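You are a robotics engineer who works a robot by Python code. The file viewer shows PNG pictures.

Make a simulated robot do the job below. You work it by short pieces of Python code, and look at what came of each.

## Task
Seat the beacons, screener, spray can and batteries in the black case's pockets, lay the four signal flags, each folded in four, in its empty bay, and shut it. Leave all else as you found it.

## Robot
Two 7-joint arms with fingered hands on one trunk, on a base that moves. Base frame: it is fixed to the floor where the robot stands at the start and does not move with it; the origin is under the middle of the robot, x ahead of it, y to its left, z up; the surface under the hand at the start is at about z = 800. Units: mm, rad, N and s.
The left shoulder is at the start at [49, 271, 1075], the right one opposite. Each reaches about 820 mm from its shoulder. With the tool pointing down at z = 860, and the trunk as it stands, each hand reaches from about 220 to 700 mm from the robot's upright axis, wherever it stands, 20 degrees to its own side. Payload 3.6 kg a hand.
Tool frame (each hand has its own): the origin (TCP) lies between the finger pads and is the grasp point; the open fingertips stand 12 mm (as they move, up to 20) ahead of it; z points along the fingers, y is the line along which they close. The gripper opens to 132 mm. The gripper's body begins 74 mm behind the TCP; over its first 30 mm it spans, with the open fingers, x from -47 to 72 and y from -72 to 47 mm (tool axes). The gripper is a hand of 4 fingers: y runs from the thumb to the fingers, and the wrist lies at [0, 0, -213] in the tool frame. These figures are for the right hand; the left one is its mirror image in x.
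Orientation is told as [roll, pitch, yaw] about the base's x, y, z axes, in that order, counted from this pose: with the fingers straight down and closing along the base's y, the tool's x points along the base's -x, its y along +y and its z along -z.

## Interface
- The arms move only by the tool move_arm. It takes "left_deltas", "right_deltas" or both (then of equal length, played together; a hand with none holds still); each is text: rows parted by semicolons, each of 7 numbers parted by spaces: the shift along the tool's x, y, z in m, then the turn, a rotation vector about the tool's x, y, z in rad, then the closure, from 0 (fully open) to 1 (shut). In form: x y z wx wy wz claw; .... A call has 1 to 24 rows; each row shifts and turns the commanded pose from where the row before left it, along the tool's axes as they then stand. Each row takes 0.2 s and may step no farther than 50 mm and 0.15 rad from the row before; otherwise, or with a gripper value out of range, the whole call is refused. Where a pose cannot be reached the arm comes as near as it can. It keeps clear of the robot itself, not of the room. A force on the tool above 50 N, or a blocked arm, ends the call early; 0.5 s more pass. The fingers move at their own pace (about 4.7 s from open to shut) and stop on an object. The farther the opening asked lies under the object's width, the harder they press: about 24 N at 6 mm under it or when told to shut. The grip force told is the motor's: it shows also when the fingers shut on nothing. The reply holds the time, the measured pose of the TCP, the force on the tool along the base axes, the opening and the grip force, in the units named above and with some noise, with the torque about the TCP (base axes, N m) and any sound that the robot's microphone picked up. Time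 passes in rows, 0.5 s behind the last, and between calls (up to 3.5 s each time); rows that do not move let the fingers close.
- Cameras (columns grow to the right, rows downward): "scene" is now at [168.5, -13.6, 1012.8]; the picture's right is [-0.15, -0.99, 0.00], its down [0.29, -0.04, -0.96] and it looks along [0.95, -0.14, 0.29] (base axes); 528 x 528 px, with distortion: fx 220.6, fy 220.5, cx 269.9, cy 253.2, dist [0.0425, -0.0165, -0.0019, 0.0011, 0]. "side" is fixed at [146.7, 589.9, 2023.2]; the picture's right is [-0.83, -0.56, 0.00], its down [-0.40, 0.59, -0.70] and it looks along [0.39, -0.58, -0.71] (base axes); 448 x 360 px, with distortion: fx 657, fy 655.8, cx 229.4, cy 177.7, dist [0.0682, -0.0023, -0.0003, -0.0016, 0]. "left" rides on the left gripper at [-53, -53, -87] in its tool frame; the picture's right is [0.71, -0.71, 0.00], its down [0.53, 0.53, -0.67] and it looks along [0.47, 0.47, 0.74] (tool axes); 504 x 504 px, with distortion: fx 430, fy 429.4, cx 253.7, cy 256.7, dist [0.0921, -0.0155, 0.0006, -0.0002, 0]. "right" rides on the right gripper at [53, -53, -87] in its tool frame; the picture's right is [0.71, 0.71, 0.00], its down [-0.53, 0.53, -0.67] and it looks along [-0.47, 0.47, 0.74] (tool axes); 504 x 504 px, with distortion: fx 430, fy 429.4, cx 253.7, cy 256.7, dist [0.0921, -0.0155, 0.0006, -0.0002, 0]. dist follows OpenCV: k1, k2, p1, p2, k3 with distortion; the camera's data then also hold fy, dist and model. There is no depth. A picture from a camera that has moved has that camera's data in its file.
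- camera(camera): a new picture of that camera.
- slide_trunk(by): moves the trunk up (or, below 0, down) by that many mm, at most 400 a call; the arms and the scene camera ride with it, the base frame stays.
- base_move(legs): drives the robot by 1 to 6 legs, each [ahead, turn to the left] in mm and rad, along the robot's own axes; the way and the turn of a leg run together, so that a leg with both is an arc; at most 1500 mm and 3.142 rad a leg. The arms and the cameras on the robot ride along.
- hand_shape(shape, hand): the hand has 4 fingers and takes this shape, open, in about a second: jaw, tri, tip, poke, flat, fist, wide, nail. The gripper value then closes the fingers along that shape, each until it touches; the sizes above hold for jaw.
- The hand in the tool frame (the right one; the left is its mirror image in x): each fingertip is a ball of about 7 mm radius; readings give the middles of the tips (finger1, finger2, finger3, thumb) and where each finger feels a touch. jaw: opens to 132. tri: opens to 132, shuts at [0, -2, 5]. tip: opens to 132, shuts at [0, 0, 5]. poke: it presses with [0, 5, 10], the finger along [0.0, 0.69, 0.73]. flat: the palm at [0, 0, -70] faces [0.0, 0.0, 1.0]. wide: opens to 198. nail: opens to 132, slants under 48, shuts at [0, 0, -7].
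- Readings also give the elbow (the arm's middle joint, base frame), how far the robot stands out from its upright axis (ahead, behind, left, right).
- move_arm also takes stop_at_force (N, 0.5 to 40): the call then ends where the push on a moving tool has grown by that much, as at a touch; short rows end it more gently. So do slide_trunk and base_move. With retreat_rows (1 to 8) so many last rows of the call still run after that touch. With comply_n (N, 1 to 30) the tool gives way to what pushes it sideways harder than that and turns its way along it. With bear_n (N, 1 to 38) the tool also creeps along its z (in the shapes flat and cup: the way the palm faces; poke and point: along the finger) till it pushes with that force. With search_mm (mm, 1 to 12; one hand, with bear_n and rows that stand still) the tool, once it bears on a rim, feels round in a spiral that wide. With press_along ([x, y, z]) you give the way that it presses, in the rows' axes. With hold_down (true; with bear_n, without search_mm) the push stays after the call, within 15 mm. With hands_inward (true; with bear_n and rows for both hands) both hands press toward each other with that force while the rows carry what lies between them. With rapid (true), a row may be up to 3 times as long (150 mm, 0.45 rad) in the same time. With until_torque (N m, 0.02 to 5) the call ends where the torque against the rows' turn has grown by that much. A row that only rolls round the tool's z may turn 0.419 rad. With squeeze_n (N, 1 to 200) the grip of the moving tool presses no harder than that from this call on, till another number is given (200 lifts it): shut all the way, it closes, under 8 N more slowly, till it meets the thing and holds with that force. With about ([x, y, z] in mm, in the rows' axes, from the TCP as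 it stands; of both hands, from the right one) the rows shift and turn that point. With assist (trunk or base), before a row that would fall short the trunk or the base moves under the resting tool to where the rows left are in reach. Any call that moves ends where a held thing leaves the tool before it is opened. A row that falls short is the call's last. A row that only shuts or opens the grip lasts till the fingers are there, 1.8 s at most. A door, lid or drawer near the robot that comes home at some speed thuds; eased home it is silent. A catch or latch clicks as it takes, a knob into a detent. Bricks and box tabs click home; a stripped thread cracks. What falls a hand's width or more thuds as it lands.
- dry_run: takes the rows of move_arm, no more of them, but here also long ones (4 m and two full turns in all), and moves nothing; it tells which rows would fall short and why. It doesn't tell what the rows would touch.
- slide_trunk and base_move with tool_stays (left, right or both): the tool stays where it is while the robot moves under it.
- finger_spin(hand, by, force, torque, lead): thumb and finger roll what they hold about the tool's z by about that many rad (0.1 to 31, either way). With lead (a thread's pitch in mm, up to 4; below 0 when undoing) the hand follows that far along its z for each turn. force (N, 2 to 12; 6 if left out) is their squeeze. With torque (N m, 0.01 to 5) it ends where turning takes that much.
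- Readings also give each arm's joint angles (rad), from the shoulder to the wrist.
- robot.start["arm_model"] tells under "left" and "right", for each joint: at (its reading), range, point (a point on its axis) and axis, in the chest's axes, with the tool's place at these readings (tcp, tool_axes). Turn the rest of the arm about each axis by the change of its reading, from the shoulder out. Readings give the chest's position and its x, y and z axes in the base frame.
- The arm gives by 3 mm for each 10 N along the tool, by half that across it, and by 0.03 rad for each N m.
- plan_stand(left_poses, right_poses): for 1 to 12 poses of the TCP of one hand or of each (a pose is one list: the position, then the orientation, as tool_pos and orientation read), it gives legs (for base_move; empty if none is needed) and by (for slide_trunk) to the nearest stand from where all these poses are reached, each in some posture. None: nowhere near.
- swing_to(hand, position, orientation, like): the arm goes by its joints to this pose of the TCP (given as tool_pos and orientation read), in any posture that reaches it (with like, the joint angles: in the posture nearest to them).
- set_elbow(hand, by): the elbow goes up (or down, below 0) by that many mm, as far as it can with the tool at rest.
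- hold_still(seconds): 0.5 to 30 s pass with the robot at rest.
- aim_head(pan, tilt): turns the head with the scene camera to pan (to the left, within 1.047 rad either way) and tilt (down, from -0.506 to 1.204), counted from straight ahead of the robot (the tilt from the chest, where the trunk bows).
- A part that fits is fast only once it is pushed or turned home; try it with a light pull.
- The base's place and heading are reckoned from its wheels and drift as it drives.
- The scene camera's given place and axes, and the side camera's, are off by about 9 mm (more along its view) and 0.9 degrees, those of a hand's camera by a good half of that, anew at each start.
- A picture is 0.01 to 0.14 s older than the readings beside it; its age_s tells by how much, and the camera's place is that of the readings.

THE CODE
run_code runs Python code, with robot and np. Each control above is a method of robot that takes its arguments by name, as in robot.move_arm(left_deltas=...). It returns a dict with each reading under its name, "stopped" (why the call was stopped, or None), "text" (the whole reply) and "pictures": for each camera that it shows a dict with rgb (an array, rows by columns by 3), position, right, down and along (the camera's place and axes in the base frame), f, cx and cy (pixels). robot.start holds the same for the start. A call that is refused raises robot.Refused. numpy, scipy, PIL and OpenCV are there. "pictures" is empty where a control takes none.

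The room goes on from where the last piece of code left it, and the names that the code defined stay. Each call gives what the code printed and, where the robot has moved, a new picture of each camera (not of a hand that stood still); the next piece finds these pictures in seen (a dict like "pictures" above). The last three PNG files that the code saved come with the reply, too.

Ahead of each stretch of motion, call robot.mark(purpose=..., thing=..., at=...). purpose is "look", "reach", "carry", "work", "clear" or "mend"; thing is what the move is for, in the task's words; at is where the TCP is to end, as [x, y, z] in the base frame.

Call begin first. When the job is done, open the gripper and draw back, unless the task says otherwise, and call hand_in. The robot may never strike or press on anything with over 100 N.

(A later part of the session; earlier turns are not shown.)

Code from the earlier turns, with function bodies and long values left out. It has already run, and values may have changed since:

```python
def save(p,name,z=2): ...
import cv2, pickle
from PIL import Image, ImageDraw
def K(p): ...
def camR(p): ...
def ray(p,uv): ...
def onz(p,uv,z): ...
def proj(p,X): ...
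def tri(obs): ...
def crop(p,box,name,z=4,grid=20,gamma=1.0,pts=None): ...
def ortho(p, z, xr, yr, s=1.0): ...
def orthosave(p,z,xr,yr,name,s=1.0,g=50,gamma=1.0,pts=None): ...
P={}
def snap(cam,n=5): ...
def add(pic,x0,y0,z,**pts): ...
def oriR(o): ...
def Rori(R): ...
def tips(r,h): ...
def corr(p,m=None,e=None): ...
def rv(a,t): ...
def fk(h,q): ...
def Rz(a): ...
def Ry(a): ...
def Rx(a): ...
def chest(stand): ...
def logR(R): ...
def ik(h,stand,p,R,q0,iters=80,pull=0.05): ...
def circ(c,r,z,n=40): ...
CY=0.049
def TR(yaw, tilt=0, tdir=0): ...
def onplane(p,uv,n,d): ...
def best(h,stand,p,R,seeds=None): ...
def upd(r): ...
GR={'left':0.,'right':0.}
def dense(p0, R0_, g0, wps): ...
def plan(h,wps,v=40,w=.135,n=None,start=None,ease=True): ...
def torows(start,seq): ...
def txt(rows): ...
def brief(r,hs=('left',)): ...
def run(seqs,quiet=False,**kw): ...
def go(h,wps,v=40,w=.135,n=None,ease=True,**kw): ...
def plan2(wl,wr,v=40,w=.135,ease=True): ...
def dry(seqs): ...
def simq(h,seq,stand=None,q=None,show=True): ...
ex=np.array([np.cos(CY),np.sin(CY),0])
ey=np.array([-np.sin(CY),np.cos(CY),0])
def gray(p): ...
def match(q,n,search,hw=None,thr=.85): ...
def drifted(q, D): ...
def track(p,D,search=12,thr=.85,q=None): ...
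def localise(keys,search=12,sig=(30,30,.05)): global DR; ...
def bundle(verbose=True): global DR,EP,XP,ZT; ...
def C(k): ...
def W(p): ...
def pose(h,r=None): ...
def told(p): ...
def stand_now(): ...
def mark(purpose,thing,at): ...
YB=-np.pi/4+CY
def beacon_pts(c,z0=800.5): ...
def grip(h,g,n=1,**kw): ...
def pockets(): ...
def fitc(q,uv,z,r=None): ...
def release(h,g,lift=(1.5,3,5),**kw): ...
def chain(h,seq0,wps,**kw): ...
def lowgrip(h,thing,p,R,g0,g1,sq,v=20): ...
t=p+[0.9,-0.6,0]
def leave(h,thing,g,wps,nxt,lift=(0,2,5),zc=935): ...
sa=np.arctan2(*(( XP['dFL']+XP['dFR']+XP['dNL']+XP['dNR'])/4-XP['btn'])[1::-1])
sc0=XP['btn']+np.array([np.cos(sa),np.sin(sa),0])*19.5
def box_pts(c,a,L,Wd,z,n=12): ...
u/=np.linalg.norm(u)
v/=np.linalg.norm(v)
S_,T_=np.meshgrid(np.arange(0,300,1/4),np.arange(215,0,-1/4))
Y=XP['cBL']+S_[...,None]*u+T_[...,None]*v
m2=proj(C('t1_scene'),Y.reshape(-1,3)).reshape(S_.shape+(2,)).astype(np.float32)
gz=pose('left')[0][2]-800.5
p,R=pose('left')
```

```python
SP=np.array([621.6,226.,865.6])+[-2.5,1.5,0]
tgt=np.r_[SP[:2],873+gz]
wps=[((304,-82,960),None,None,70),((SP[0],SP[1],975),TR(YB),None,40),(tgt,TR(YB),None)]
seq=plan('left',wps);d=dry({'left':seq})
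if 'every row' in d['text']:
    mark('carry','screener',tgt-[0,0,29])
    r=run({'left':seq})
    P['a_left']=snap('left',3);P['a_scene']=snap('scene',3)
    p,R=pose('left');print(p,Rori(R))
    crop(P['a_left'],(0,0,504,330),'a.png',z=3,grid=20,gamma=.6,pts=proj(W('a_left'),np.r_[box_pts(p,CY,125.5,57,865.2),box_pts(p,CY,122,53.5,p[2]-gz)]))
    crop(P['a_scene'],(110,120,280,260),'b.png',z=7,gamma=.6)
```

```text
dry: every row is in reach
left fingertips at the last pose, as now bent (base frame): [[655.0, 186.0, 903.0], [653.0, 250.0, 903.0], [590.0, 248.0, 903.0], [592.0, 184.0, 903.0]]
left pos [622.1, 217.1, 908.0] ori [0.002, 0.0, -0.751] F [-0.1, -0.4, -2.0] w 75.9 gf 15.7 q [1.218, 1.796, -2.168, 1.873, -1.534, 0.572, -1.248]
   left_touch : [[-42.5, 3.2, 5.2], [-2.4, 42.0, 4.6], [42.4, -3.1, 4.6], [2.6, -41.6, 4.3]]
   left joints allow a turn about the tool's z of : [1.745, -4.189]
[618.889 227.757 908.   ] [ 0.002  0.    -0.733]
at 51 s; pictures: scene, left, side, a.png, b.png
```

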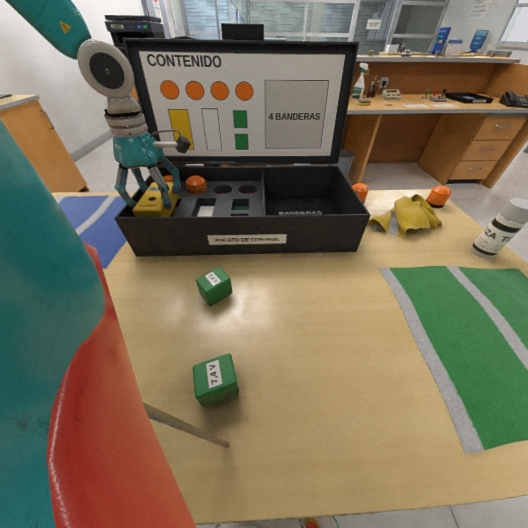

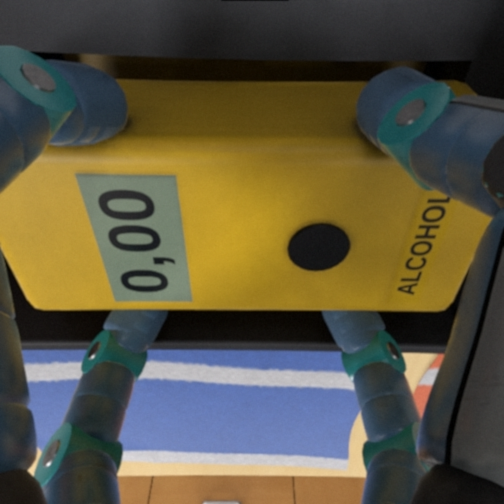

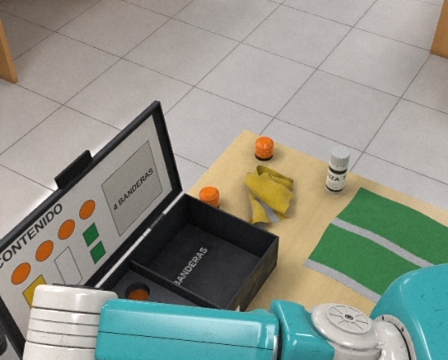

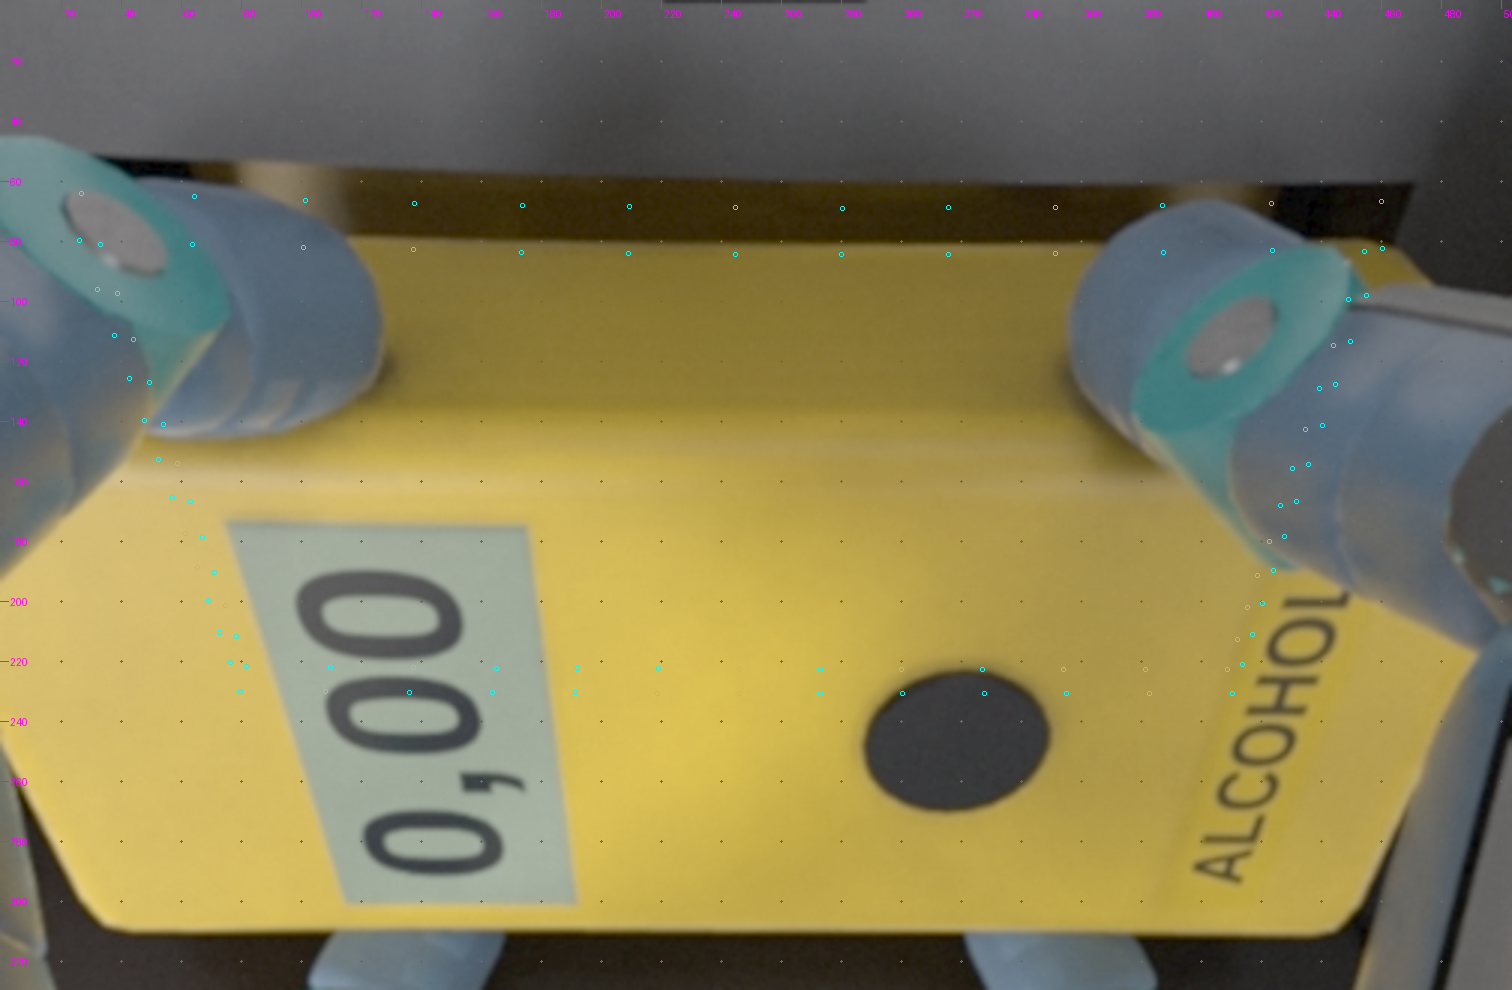

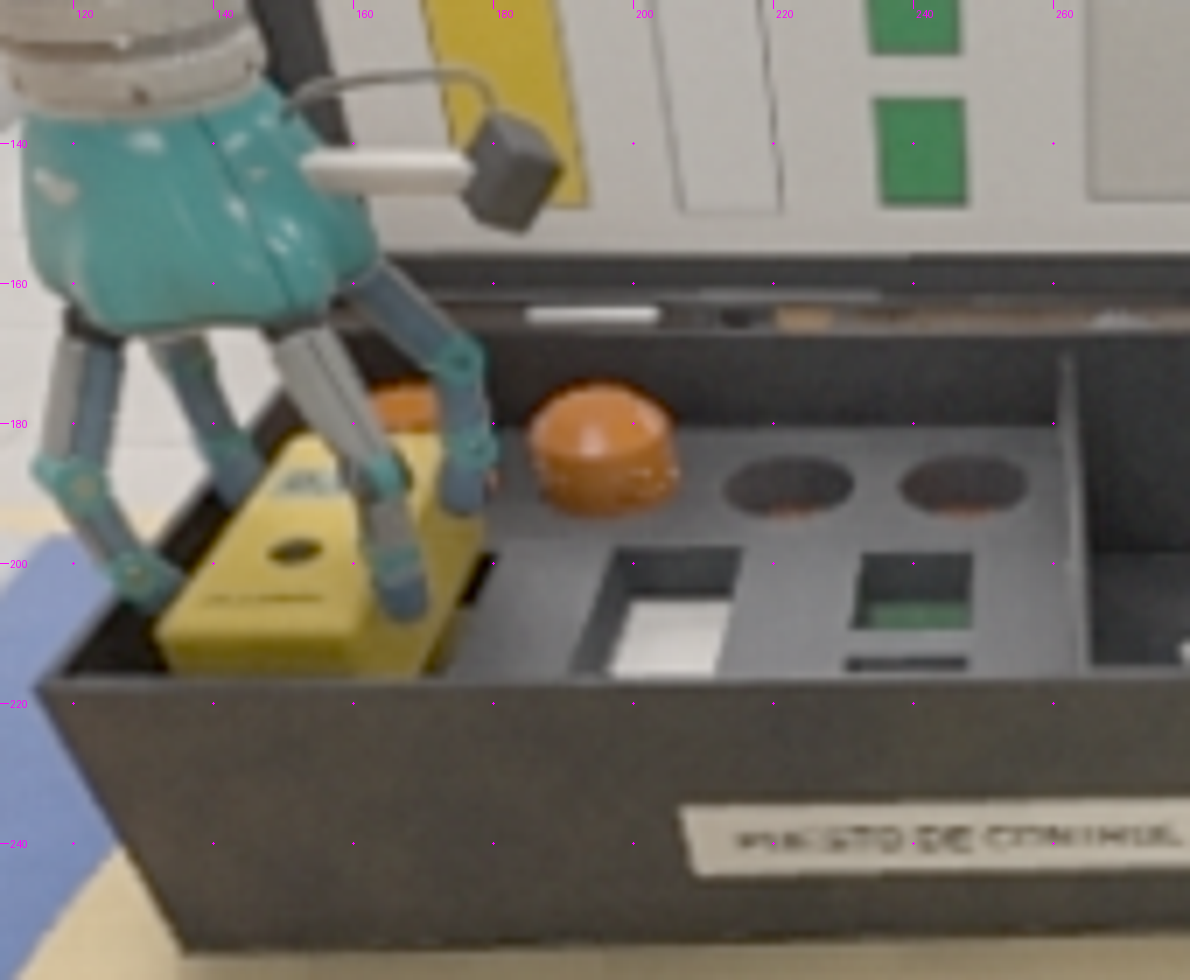

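```python
al=W('a_left');p,R=pose('left')
def cf(X): X=np.atleast_2d(X)-p; return np.c_[X@ex,X@ey].round(2)
print('pocket',cf(onz(al,[(33,52),(120,56.2),(250,59.5),(380,60.7),(471,60)],865.0)))
print('bottom',cf(onz(al,[(120,78.5),(250,80.3),(370,80.2),(455,79),(466,81)],p[2]-gz+1.5)))
print('top far edge',cf(onz(al,[(45,310),(250,310.3),(435,311.5)],p[2]-gz+39)))
print('ends',cf(onz(al,[(5,255),(25,295),(473,258),(455,298)],p[2]-gz+38.5)))
print('disp',cf(onz(al,[(74.5,172.7),(175,174.5),(191.5,301),(114.5,300.5)],p[2]-gz+40)))
```

```text
pocket [[ 59.96 -31.7 ]
 [ 35.89 -31.32]
 [ -1.54 -31.  ]
 [-39.38 -30.49]
 [-65.33 -30.15]]
bottom [[ 34.63 -28.39]
 [ -1.56 -28.42]
 [-35.2  -28.32]
 [-58.54 -28.22]
 [-61.72 -27.62]]
top far edge [[ 59.48  26.19]
 [ -1.61  26.8 ]
 [-57.63  26.94]]
ends [[ 63.13   4.59]
 [ 63.34  20.12]
 [-61.7    5.47]
 [-61.97  21.4 ]]
disp [[ 37.79 -21.64]
 [ 15.48 -21.49]
 [ 15.66  21.44]
 [ 37.97  21.09]]
at 51 s; pictures: none, as the robot has not moved
```

```python
t=p-2.2*ex-1.5*ey;R2=Rz(-.009)@R
r=go('left',[(t+[0,0,-3],R2,None,0),((t[0],t[1],876),None,None)],v=5,stop_at_force=3)
print(pose('left')[0],pose('left')[0][2]-gz)
```

```text
STOPPED: stopped in row 4 (left hand): the force on the tool changed by as much as was asked; the commanded pose now lies on the row's line, as far along as the tool got
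left pos [620.1, 215.1, 901.5] ori [0.0, 0.002, -0.761] F [0.7, -0.3, -0.8] w 75.9 gf 16.1 q [1.201, 1.775, -2.164, 1.866, -1.543, 0.557, -1.239]
   left_touch : [[-41.5, 3.6, 5.5], [-3.2, 41.4, 5.4], [42.2, -2.6, 4.4], [2.8, -42.2, 4.1]]
   left joints allow a turn about the tool's z of : [1.745, -4.189]
   stopped in row 4 (left hand) : the force on the tool changed by as much as was asked; the commanded pose now lies on the row's line, as far along as the tool got
  off target left [ 0.2 -0.4 25.5]
[616.925 225.721 901.5  ] 865.9
at 53 s; pictures: scene, left, side
```

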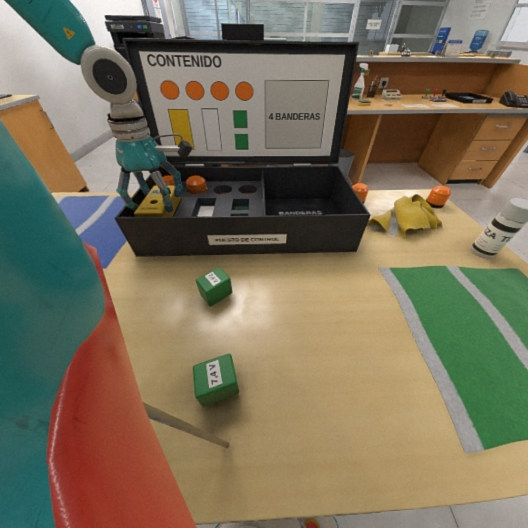

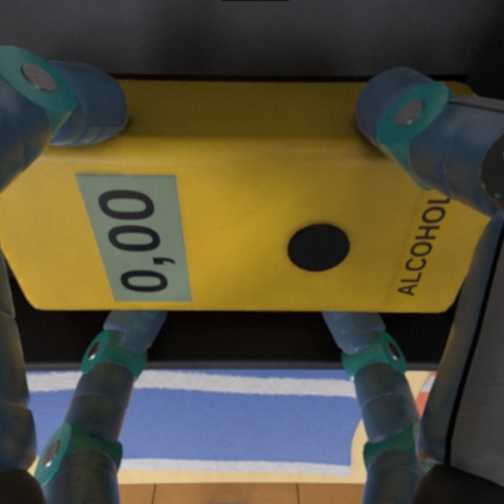

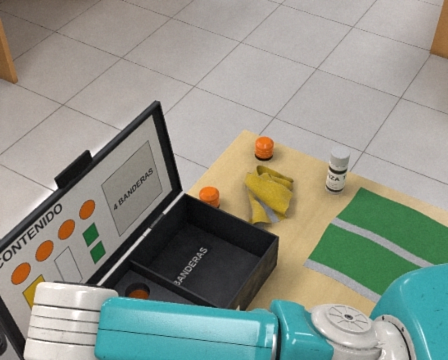

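```python
print(r['left_wrist_torque'],r['left_wrist_force'])
P['a_left']=snap('left',4);P['a_scene']=snap('scene',4)
crop(P['a_left'],(0,30,504,130),'a.png',z=3,grid=20,gamma=.45)
crop(P['a_left'],(380,50,504,130),'b.png',z=10,grid=10,gamma=.45)
crop(P['a_scene'],(110,160,220,240),'c.png',z=10,gamma=.6)
```

```text
[0.01, 0.08, 0.0] [0.7, -0.3, -0.8]
at 53 s; pictures: a.png, b.png, c.png
```

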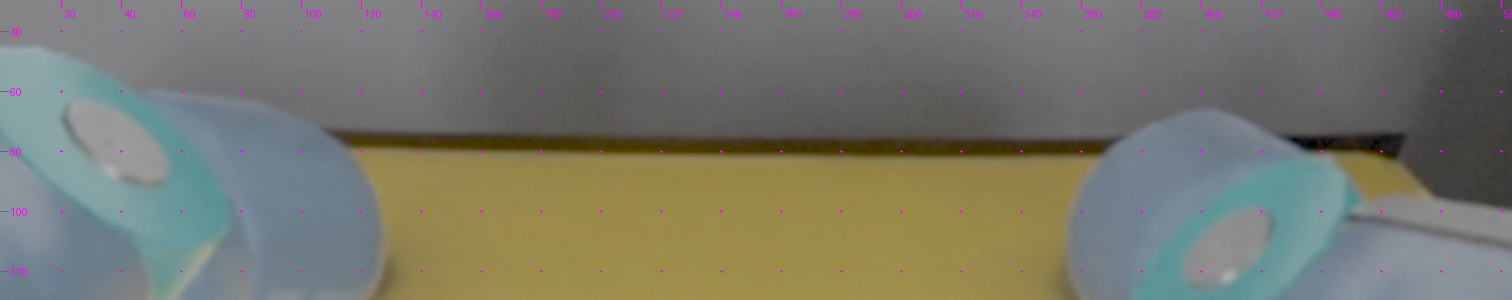

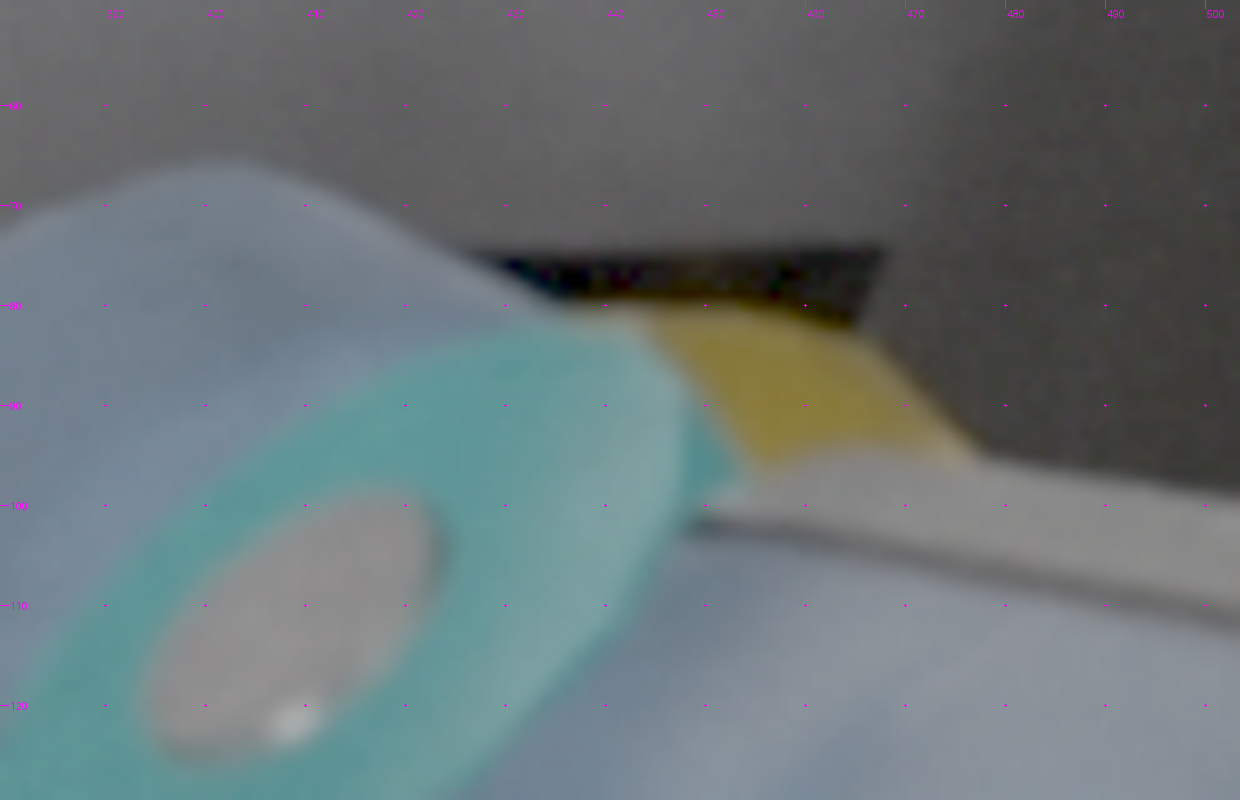

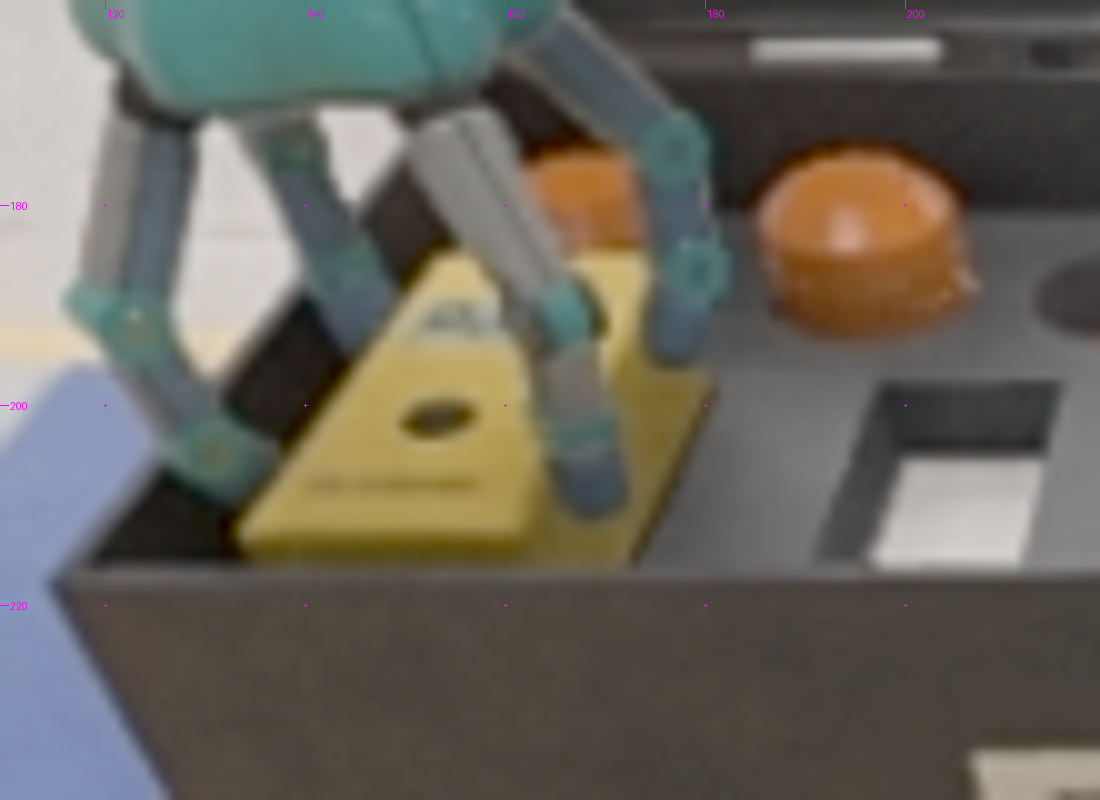

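```python
p,R=pose('left');t=p+1.3*ex+0.1*ey
r=go('left',[(t+[0,0,.5],None,None,0),((t[0],t[1],876),None,None)],v=3.5,stop_at_force=4)
print(pose('left')[0],pose('left')[0][2]-gz,r['left_wrist_torque'])
```

```text
STOPPED: stopped in row 10 (left hand): the force on the tool changed by as much as was asked; the commanded pose now lies on the row's line, as far along as the tool got
left pos [621.6, 215.8, 879.9] ori [0.0, 0.0, -0.759] F [0.0, -0.3, -1.7] w 75.6 gf 16.0 q [1.147, 1.709, -2.169, 1.817, -1.541, 0.492, -1.225]
   left_touch : [[-42.3, 3.4, 5.1], [-2.9, 42.4, 5.7], [42.4, -3.4, 5.5], [3.1, -42.2, 4.8]]
   left joints allow a turn about the tool's z of : [1.745, -4.189]
   stopped in row 10 (left hand) : the force on the tool changed by as much as was asked; the commanded pose now lies on the row's line, as far along as the tool got
  off target left [0.2 0.6 3.9]
[618.412 226.448 879.9  ] 844.3 [0.04, 0.01, 0.0]
at 55 s; pictures: scene, left, side
```

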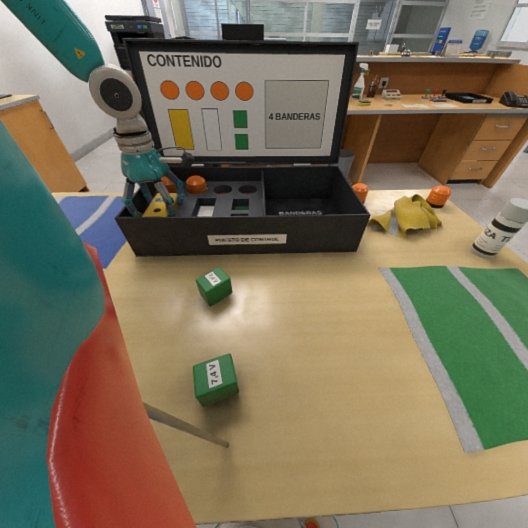

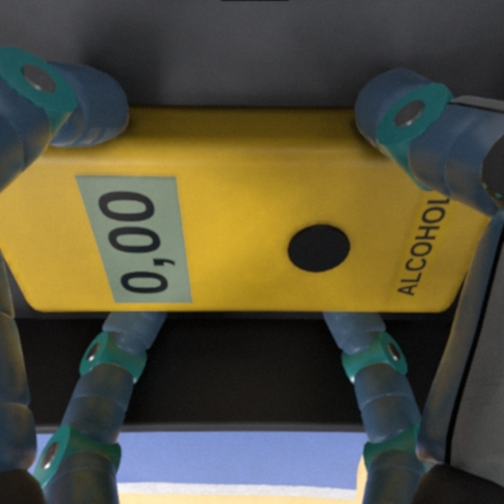

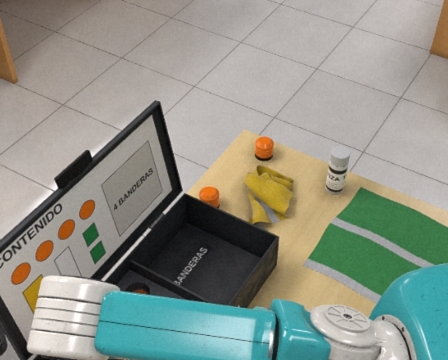

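```python
b1=np.mean([XP[n] for n in('b1a','b1b','b1c','b1d')],0);d=(XP['b1a']+XP['b1b']-XP['b1c']-XP['b1d']);a1=np.arctan2(d[1],d[0])-np.pi/2
b2=np.mean([XP[n] for n in('b2FL','b2FR','b2NL','b2NR')],0);d=(XP['b2FL']+XP['b2FR']-XP['b2NL']-XP['b2NR']);a2=np.arctan2(d[1],d[0])-np.pi/2
print(b1,np.degrees(a1),b2,np.degrees(a2))
p,R=pose('left')
r=leave('left','screener',0.365,[((p[0]-30,p[1]-25,955),None,0.35,30),((b1[0]+20,b1[1]+15,950),TR(a1),0.33,45),((b1[0],b1[1],885),None,0.33)],'battery',lift=(1,3,6))
P['a_left']=snap('left',3);P['a_scene']=snap('scene',3)
crop(P['a_left'],(0,0,504,504),'a.png',z=2,pts=proj(W('a_left'),np.r_[box_pts(b1,a1,51,38.5,846.5),box_pts(b1,a1,51,38.5,801)]))
crop(P['a_scene'],(110,160,220,240),'c.png',z=10,gamma=.6)
```

```text
[437.184  76.168 846.518] -47.62874306174238 [277.764  43.838 846.523] -70.46411124721045
dry: every row is in reach
left fingertips at the last pose, as now bent (base frame): [[467.0, 36.0, 880.0], [471.0, 99.0, 880.0], [408.0, 103.0, 880.0], [403.0, 40.0, 880.0]]
left pos [436.0, 69.7, 884.8] ori [0.0, 0.004, -0.852] F [0.0, -0.2, -0.1] w 87.8 gf 0.1 q [1.115, 1.365, -1.997, 2.353, -2.328, 0.902, -0.08]
   left joints allow a turn about the tool's z of : [3.316, -3.316]
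at 59 s; pictures: scene, left, side, a.png, c.png
```

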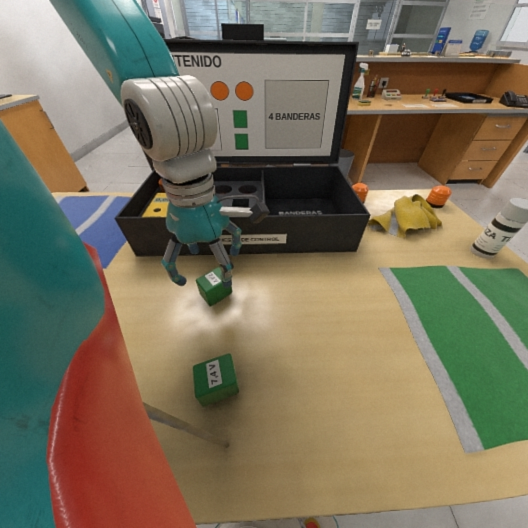

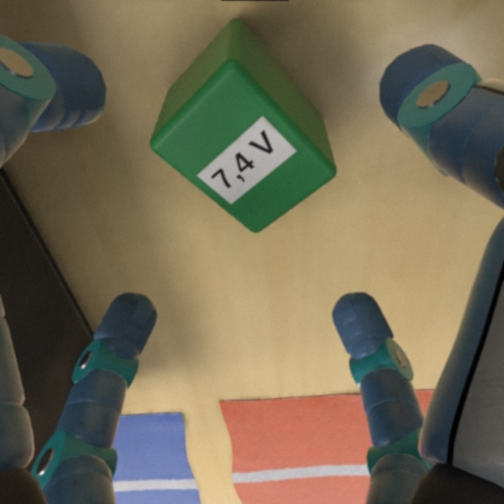

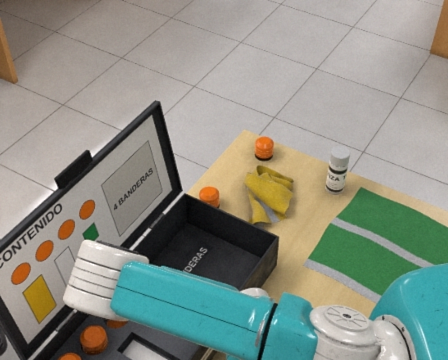

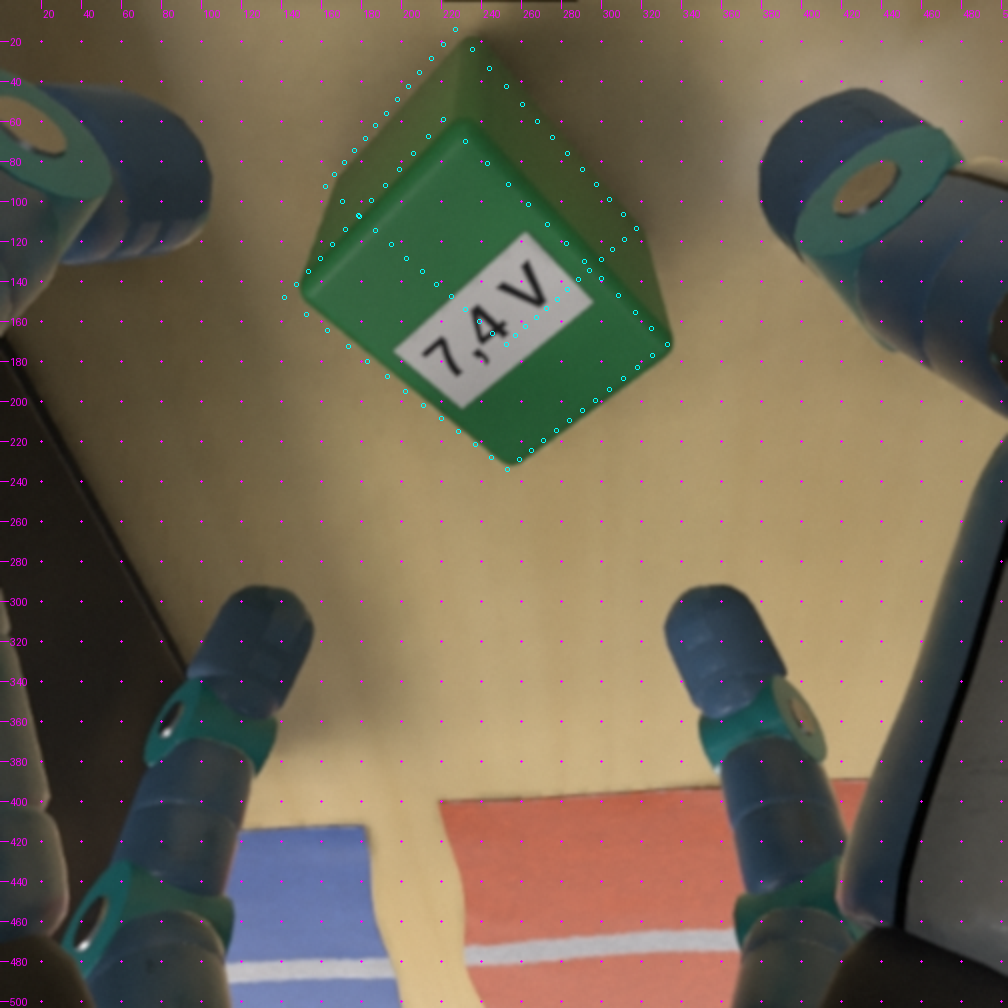

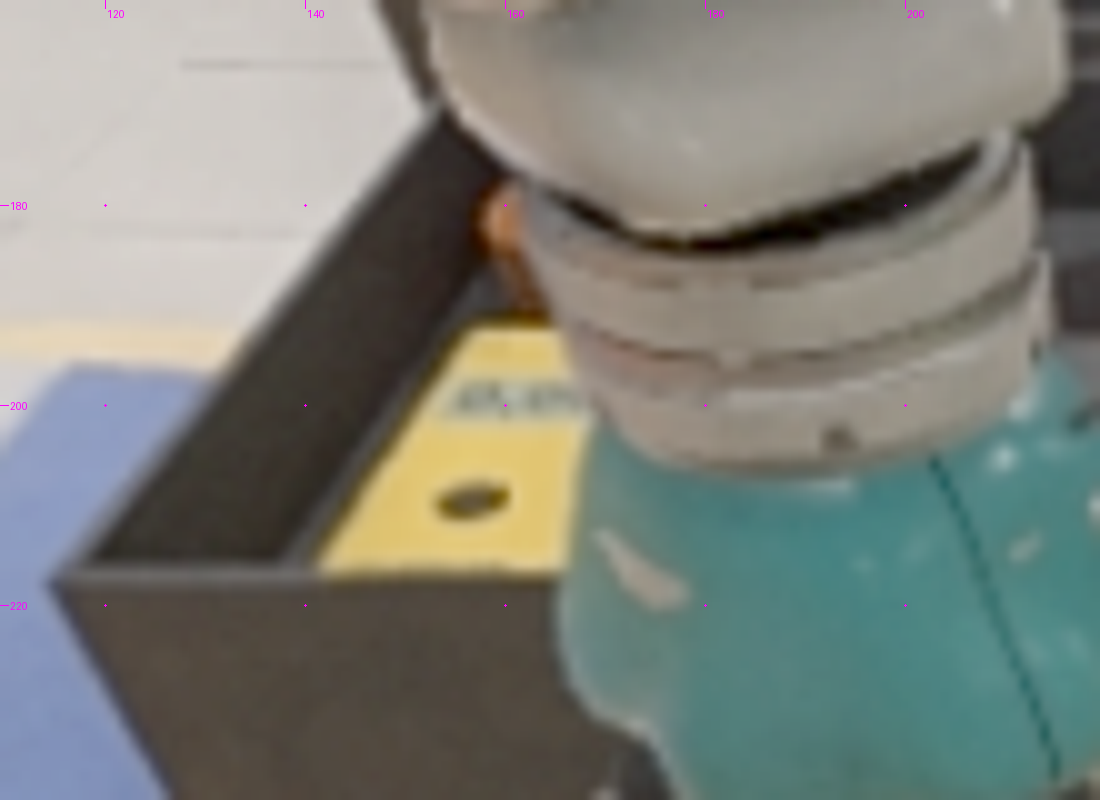

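```python
def label_pose(al,uv,z):
    X=onz(al,uv,z);c=X.mean(0);d=X[0]+X[1]-X[2]-X[3];return c,np.arctan2(d[1],d[0]),np.linalg.norm(d)/2
c,a,l=label_pose(W('a_left'),[(230,203),(196,175),(262,115.5),(295.5,150)],846.5);print(c,np.degrees(a)-90,l)
r=lowgrip('left','battery',(c[0],c[1],843),TR(a-np.pi/2),0.45,0.85,14)
gz=pose('left')[0][2]-800.5;print('grip height',gz,pose('left')[0])
P['a_left']=snap('left',3);p,R=pose('left')
crop(P['a_left'],(0,0,504,504),'a.png',z=2,pts=proj(W('a_left'),np.r_[box_pts(p,Rori(R)[2],51,38.5,846.5),box_pts(p,Rori(R)[2],51,38.5,801)]))
```

```text
[435.612  77.064 846.5  ] -49.52876776796081 30.5254942997346
left pos [436.7, 69.0, 843.7] ori [-0.006, -0.002, -0.878] F [-0.2, -0.3, -0.3] w 40.9 gf 13.8 q [1.038, 1.272, -2.014, 2.238, -2.417, 0.841, -0.058]
   left_mean force : [-0.15, -0.01, 0.23]
   left_touch : [[-26.4, -0.4, 5.1], [0.3, 20.9, 5.5], [27.0, 0.8, 4.4], [0.3, -20.3, 3.7]]
   right_mean force : [0.05, -0.19, -0.07]
   left joints allow a turn about the tool's z of : [3.491, -4.363]
tips [[-28.6, -0.4, 5.4], [-0.3, 24.2, 4.5], [30.0, -0.8, 5.3], [-0.4, -24.1, 3.7]]
grip height 43.200000000000045 [436.161  76.372 843.7  ]
at 61 s; pictures: scene, left, side, a.png
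```

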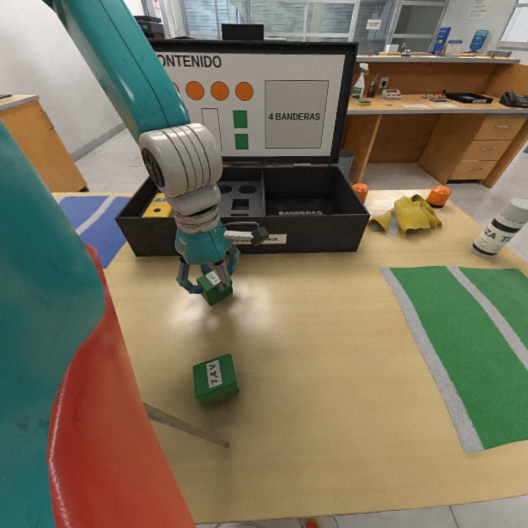

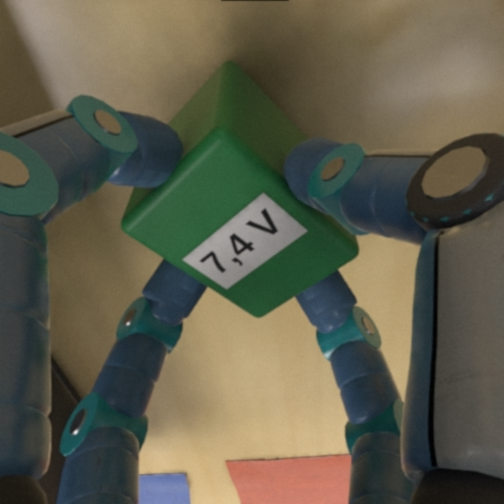

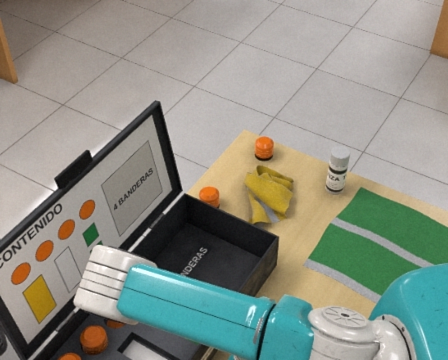

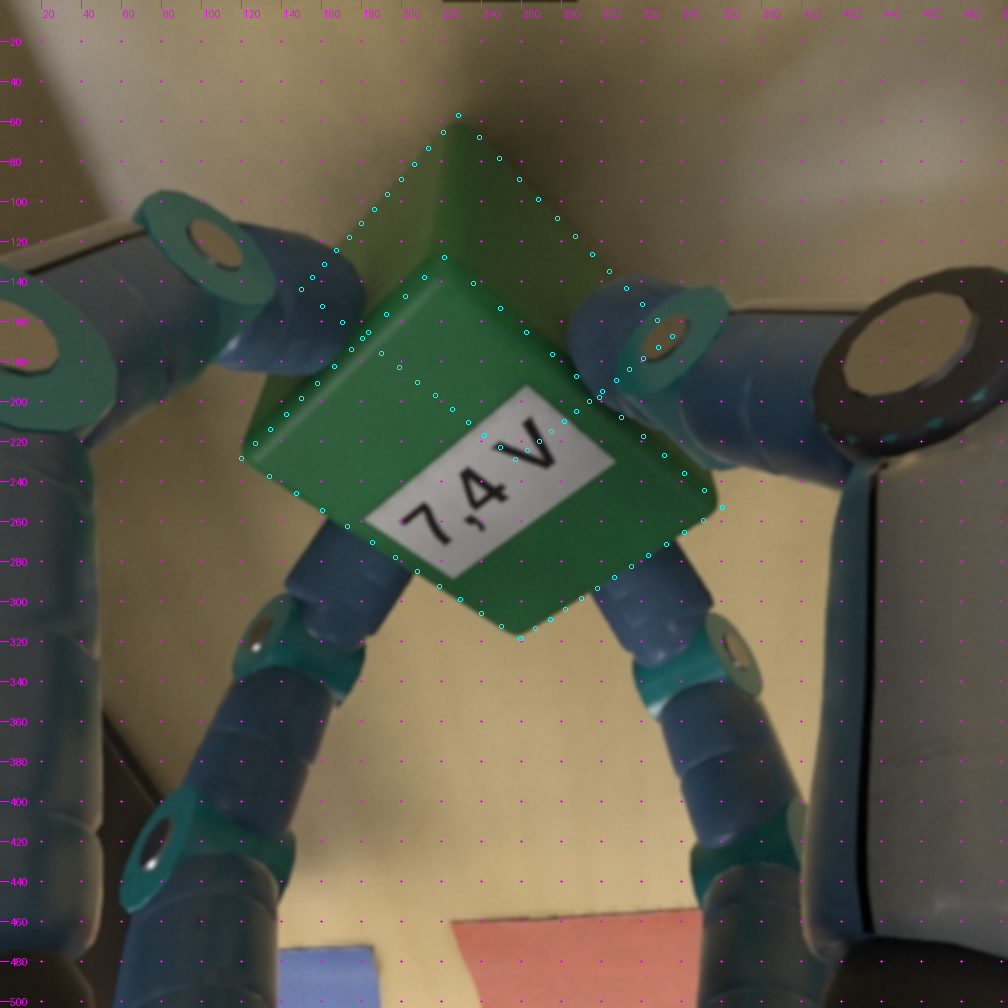

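```python
G1=np.mean([XP[n] for n in('g1FR','g1FL','g1NL','g1NR')],0);print(G1)
tgt=np.r_[G1[:2]+[-2.5,0.5],873+gz]
p,R=pose('left')
wps=[((p[0],p[1],975),None,None,70),((tgt[0]-8,tgt[1],985),TR(CY),None,50),(tgt,TR(CY),None)]
seq=plan('left',wps);d=dry({'left':seq})
if 'every row' in d['text']:
    mark('carry','battery',tgt-[0,0,29])
    r=run({'left':seq})
    P['a_left']=snap('left',3);P['a_scene']=snap('scene',3)
    p,R=pose('left');print(p,Rori(R))
    crop(P['a_left'],(100,0,400,250),'a.png',z=5,grid=10,gamma=.5,pts=proj(W('a_left'),np.r_[box_pts(p,CY,53.5,41.5,865.2),box_pts(p,CY,51,38.5,p[2]-gz)]))
```

```text
[665.296  46.257 865.669]
dry: every row is in reach
left fingertips at the last pose, as now bent (base frame): [[692.0, 35.0, 911.0], [662.0, 58.0, 911.0], [633.0, 33.0, 911.0], [663.0, 10.0, 912.0]]
left pos [662.7, 34.1, 916.0] ori [0.0, -0.002, 0.024] F [-0.2, -0.3, -1.5] w 40.9 gf 14.5 q [1.265, 1.396, -1.913, 1.625, -1.445, 0.819, -0.276]
   left_touch : [[-26.7, -0.3, 4.9], [0.0, 20.4, 4.8], [25.6, 0.3, 4.5], [0.1, -19.4, 4.2]]
   left joints allow a turn about the tool's z of : [2.618, -3.316]
[662.747  45.51  916.   ] [ 0.    -0.002  0.042]
at 64 s; pictures: scene, left, side, a.png
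```

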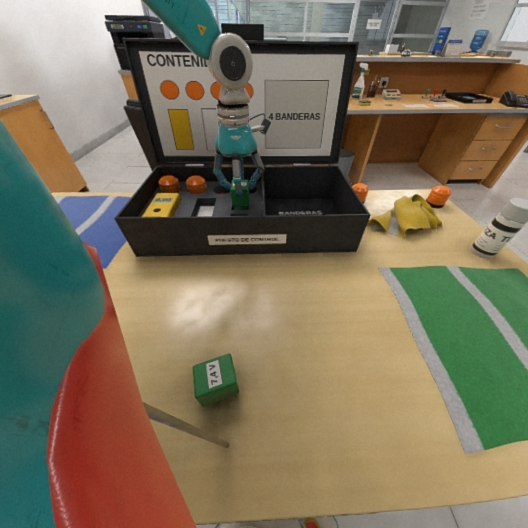

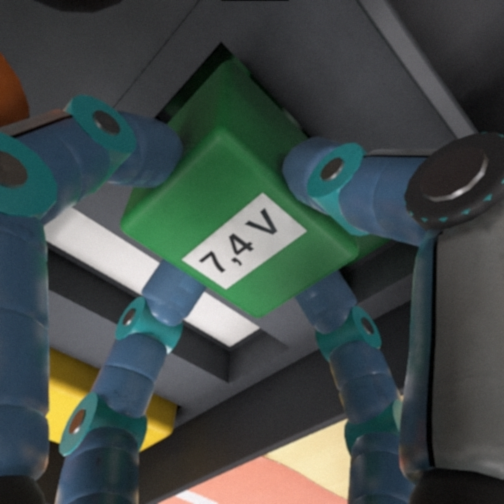

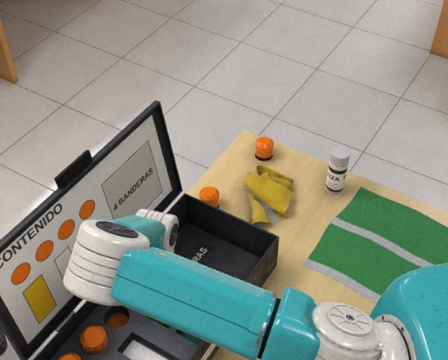

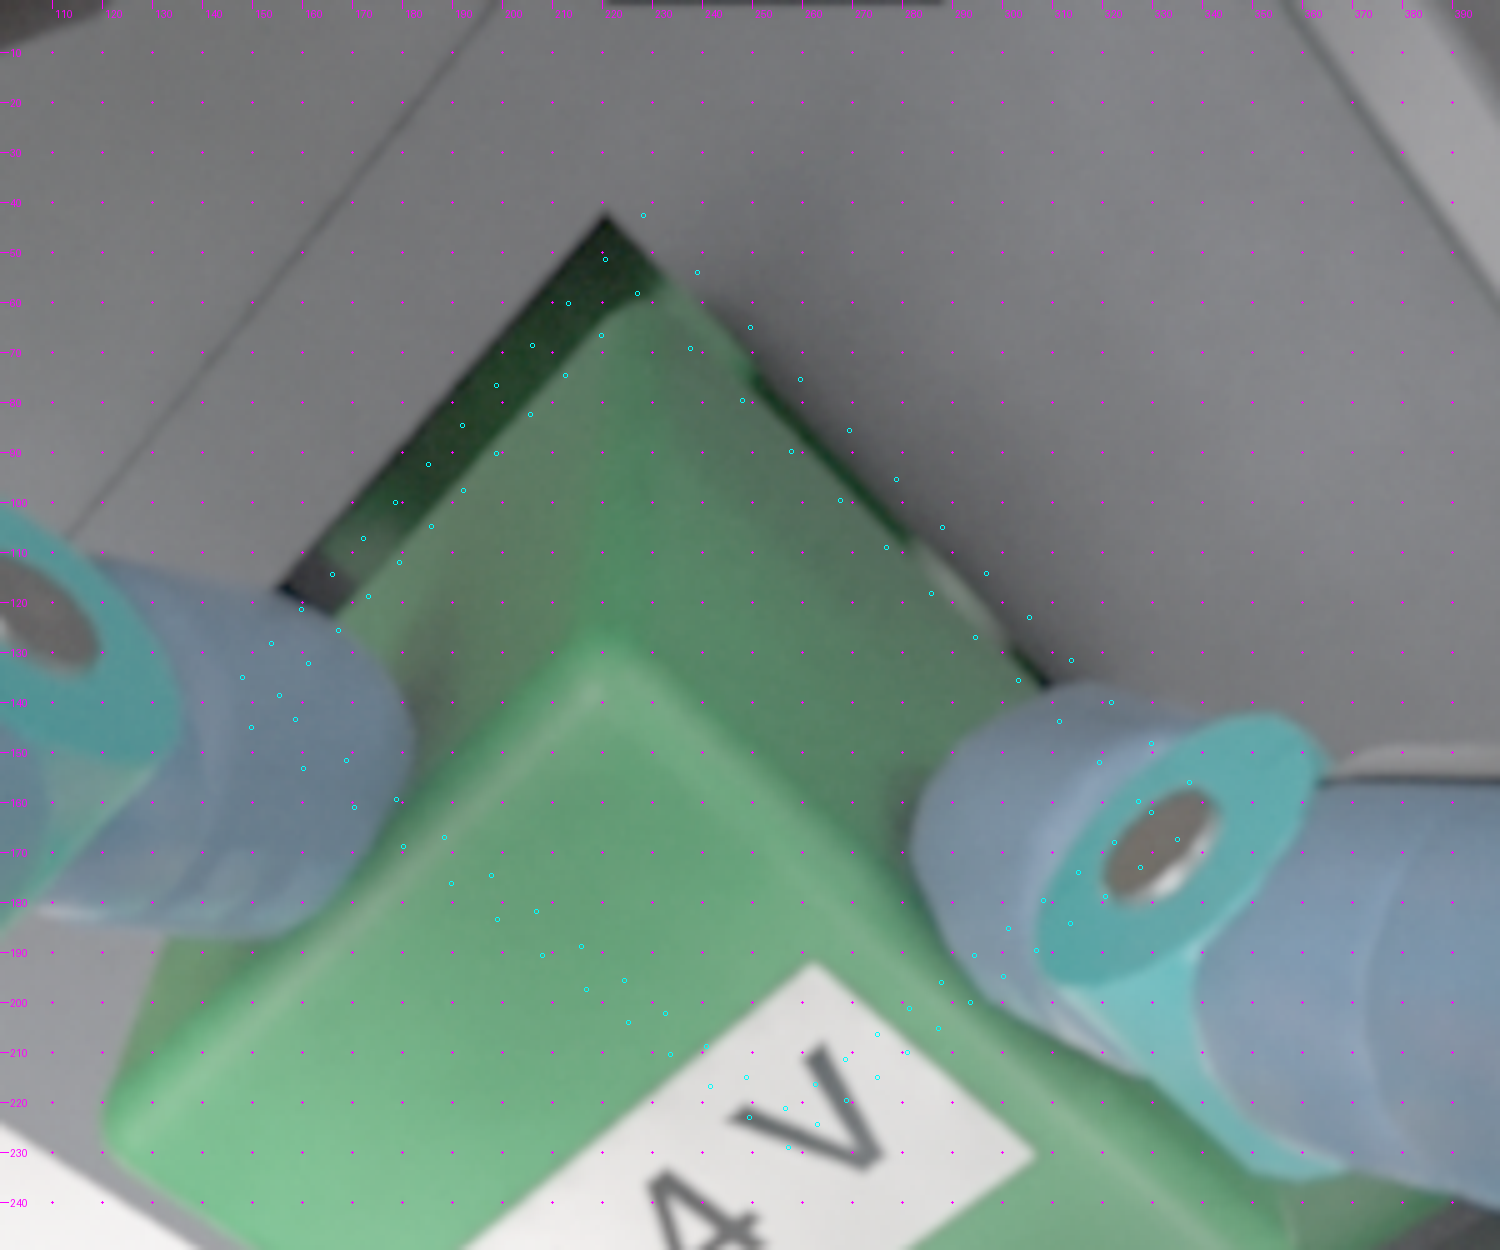

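```python
al=W('a_left');p,R=pose('left')
pk=cf(onz(al,[(220.5,42),(154.5,117),(310,137)],865.0));bt=cf(onz(al,[(218,65),(166,123),(249,77),(301,131.5)],p[2]-gz+1))
print(pk,bt)
dx=pk[:2,0].mean()-bt[:2,0].mean()-1.15;dy=pk[[0,2],1].mean()-bt[2:,1].mean()+1.15
ang=lambda A,B_:np.arctan2(B_[1]-A[1],B_[0]-A[0])
da=((ang(pk[0],pk[1])-ang(bt[0],bt[1]))+(ang(pk[2],pk[0])-ang(bt[3],bt[2])))/2
print(dx,dy,da)
if abs(dx)<4 and abs(dy)<4 and abs(da)<.05:
    t=p+dx*ex+dy*ey;R2=Rz(da)@R
    r=go('left',[(t+[0,0,-3],R2,None,0),((t[0],t[1],882),None,None)],v=5,stop_at_force=3)
    print(pose('left')[0],pose('left')[0][2]-gz,r['left_wrist_torque'])
```

```text
[[ 28.48 -19.15]
 [ 28.9   13.94]
 [-14.06 -18.51]] [[ 26.32 -16.29]
 [ 26.49   8.71]
 [ 17.56 -20.27]
 [ -6.48 -19.94]]
1.1349999999999967 2.425000000000002 -0.003604674615905144
STOPPED: stopped in row 9 (left hand): the force on the tool changed by as much as was asked; the commanded pose now lies on the row's line, as far along as the tool got
left pos [663.7, 37.1, 886.5] ori [0.0, -0.002, 0.024] F [-0.4, -0.3, -1.4] w 40.9 gf 14.2 q [1.201, 1.342, -1.911, 1.564, -1.45, 0.764, -0.286]
   left_touch : [[-25.6, 0.2, 4.7], [0.4, 20.5, 3.4], [25.8, 0.0, 4.9], [0.3, -19.9, 3.9]]
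   left joints allow a turn about the tool's z of : [2.618, -3.316]
   stopped in row 9 (left hand) : the force on the tool changed by as much as was asked; the commanded pose now lies on the row's line, as far along as the tool got
  off target left [-0.1  0.5  4.5]
[663.694  48.527 886.5  ] 843.3 [0.05, -0.07, 0.0]
at 67 s; pictures: scene, left, side
```

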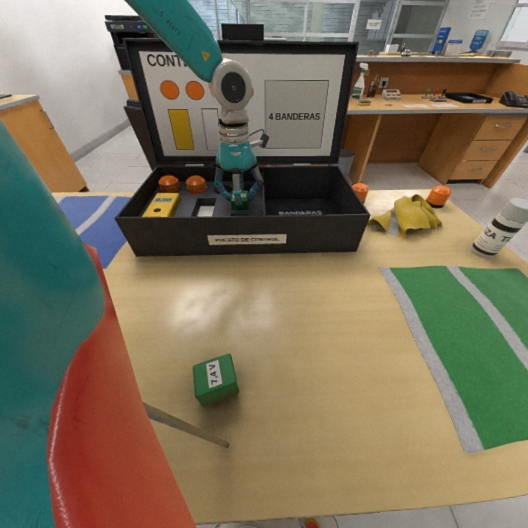

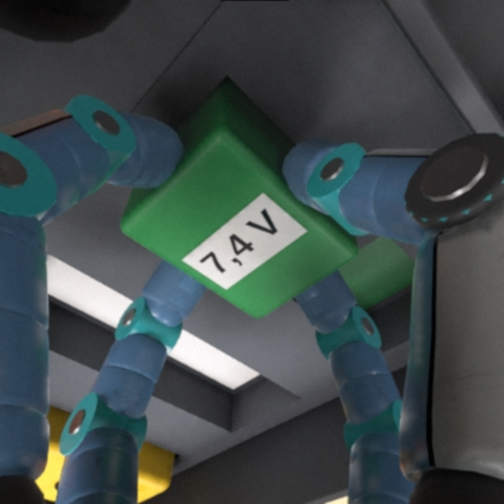

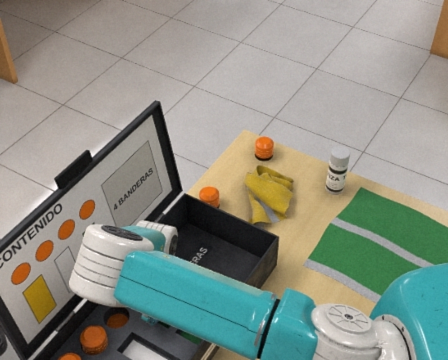

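```python
p,R=pose('left');a2c=a2-0.02
r=leave('left','battery',0.59,[((p[0]-40,p[1],950),None,0.55,25),((500,30,945),TR(-.5),0.3,50),((330,25,905),TR(a2c),0.1,30),((b2[0],b2[1],882),None,0.0)],'battery',lift=(0,2,6))
if r is not None:
    r=upd(robot.hand_shape(shape='tip',hand='left'));GR['left']=0;brief(r);print(r['left_fingertips'])
    P['a_left']=snap('left',3);P['a_scene']=snap('scene',3)
    crop(P['a_left'],(0,0,504,504),'a.png',z=2,pts=proj(W('a_left'),np.r_[box_pts(b2,a2c,51,38.5,846.5),box_pts(b2,a2c,51,38.5,801)]))
```

```text
dry: every row is in reach
left fingertips at the last pose, as now bent (base frame): [[286.0, 12.0, 876.0], [301.0, 47.0, 877.0], [269.0, 68.0, 876.0], [255.0, 32.0, 877.0]]
left pos [277.9, 39.3, 882.0] ori [0.002, -0.002, -1.269] F [0.0, -0.2, -0.2] w 131.2 gf 0.1 q [1.066, 0.784, -2.016, 2.506, -2.541, 1.321, 0.171]
   left joints allow a turn about the tool's z of : [4.014, -4.014]
left pos [277.9, 39.5, 882.2] ori [0.0, 0.0, -1.269] F [-0.1, -0.3, -0.2] w 131.9 gf 0.0 q [1.068, 0.784, -2.014, 2.506, -2.539, 1.319, 0.171]
[[-94.6, 0.4, -8.0], [0.8, 71.9, 5.3], [95.9, 0.1, -9.3], [-0.9, -73.0, 4.8]]
at 73 s; pictures: scene, left, side, a.png
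```

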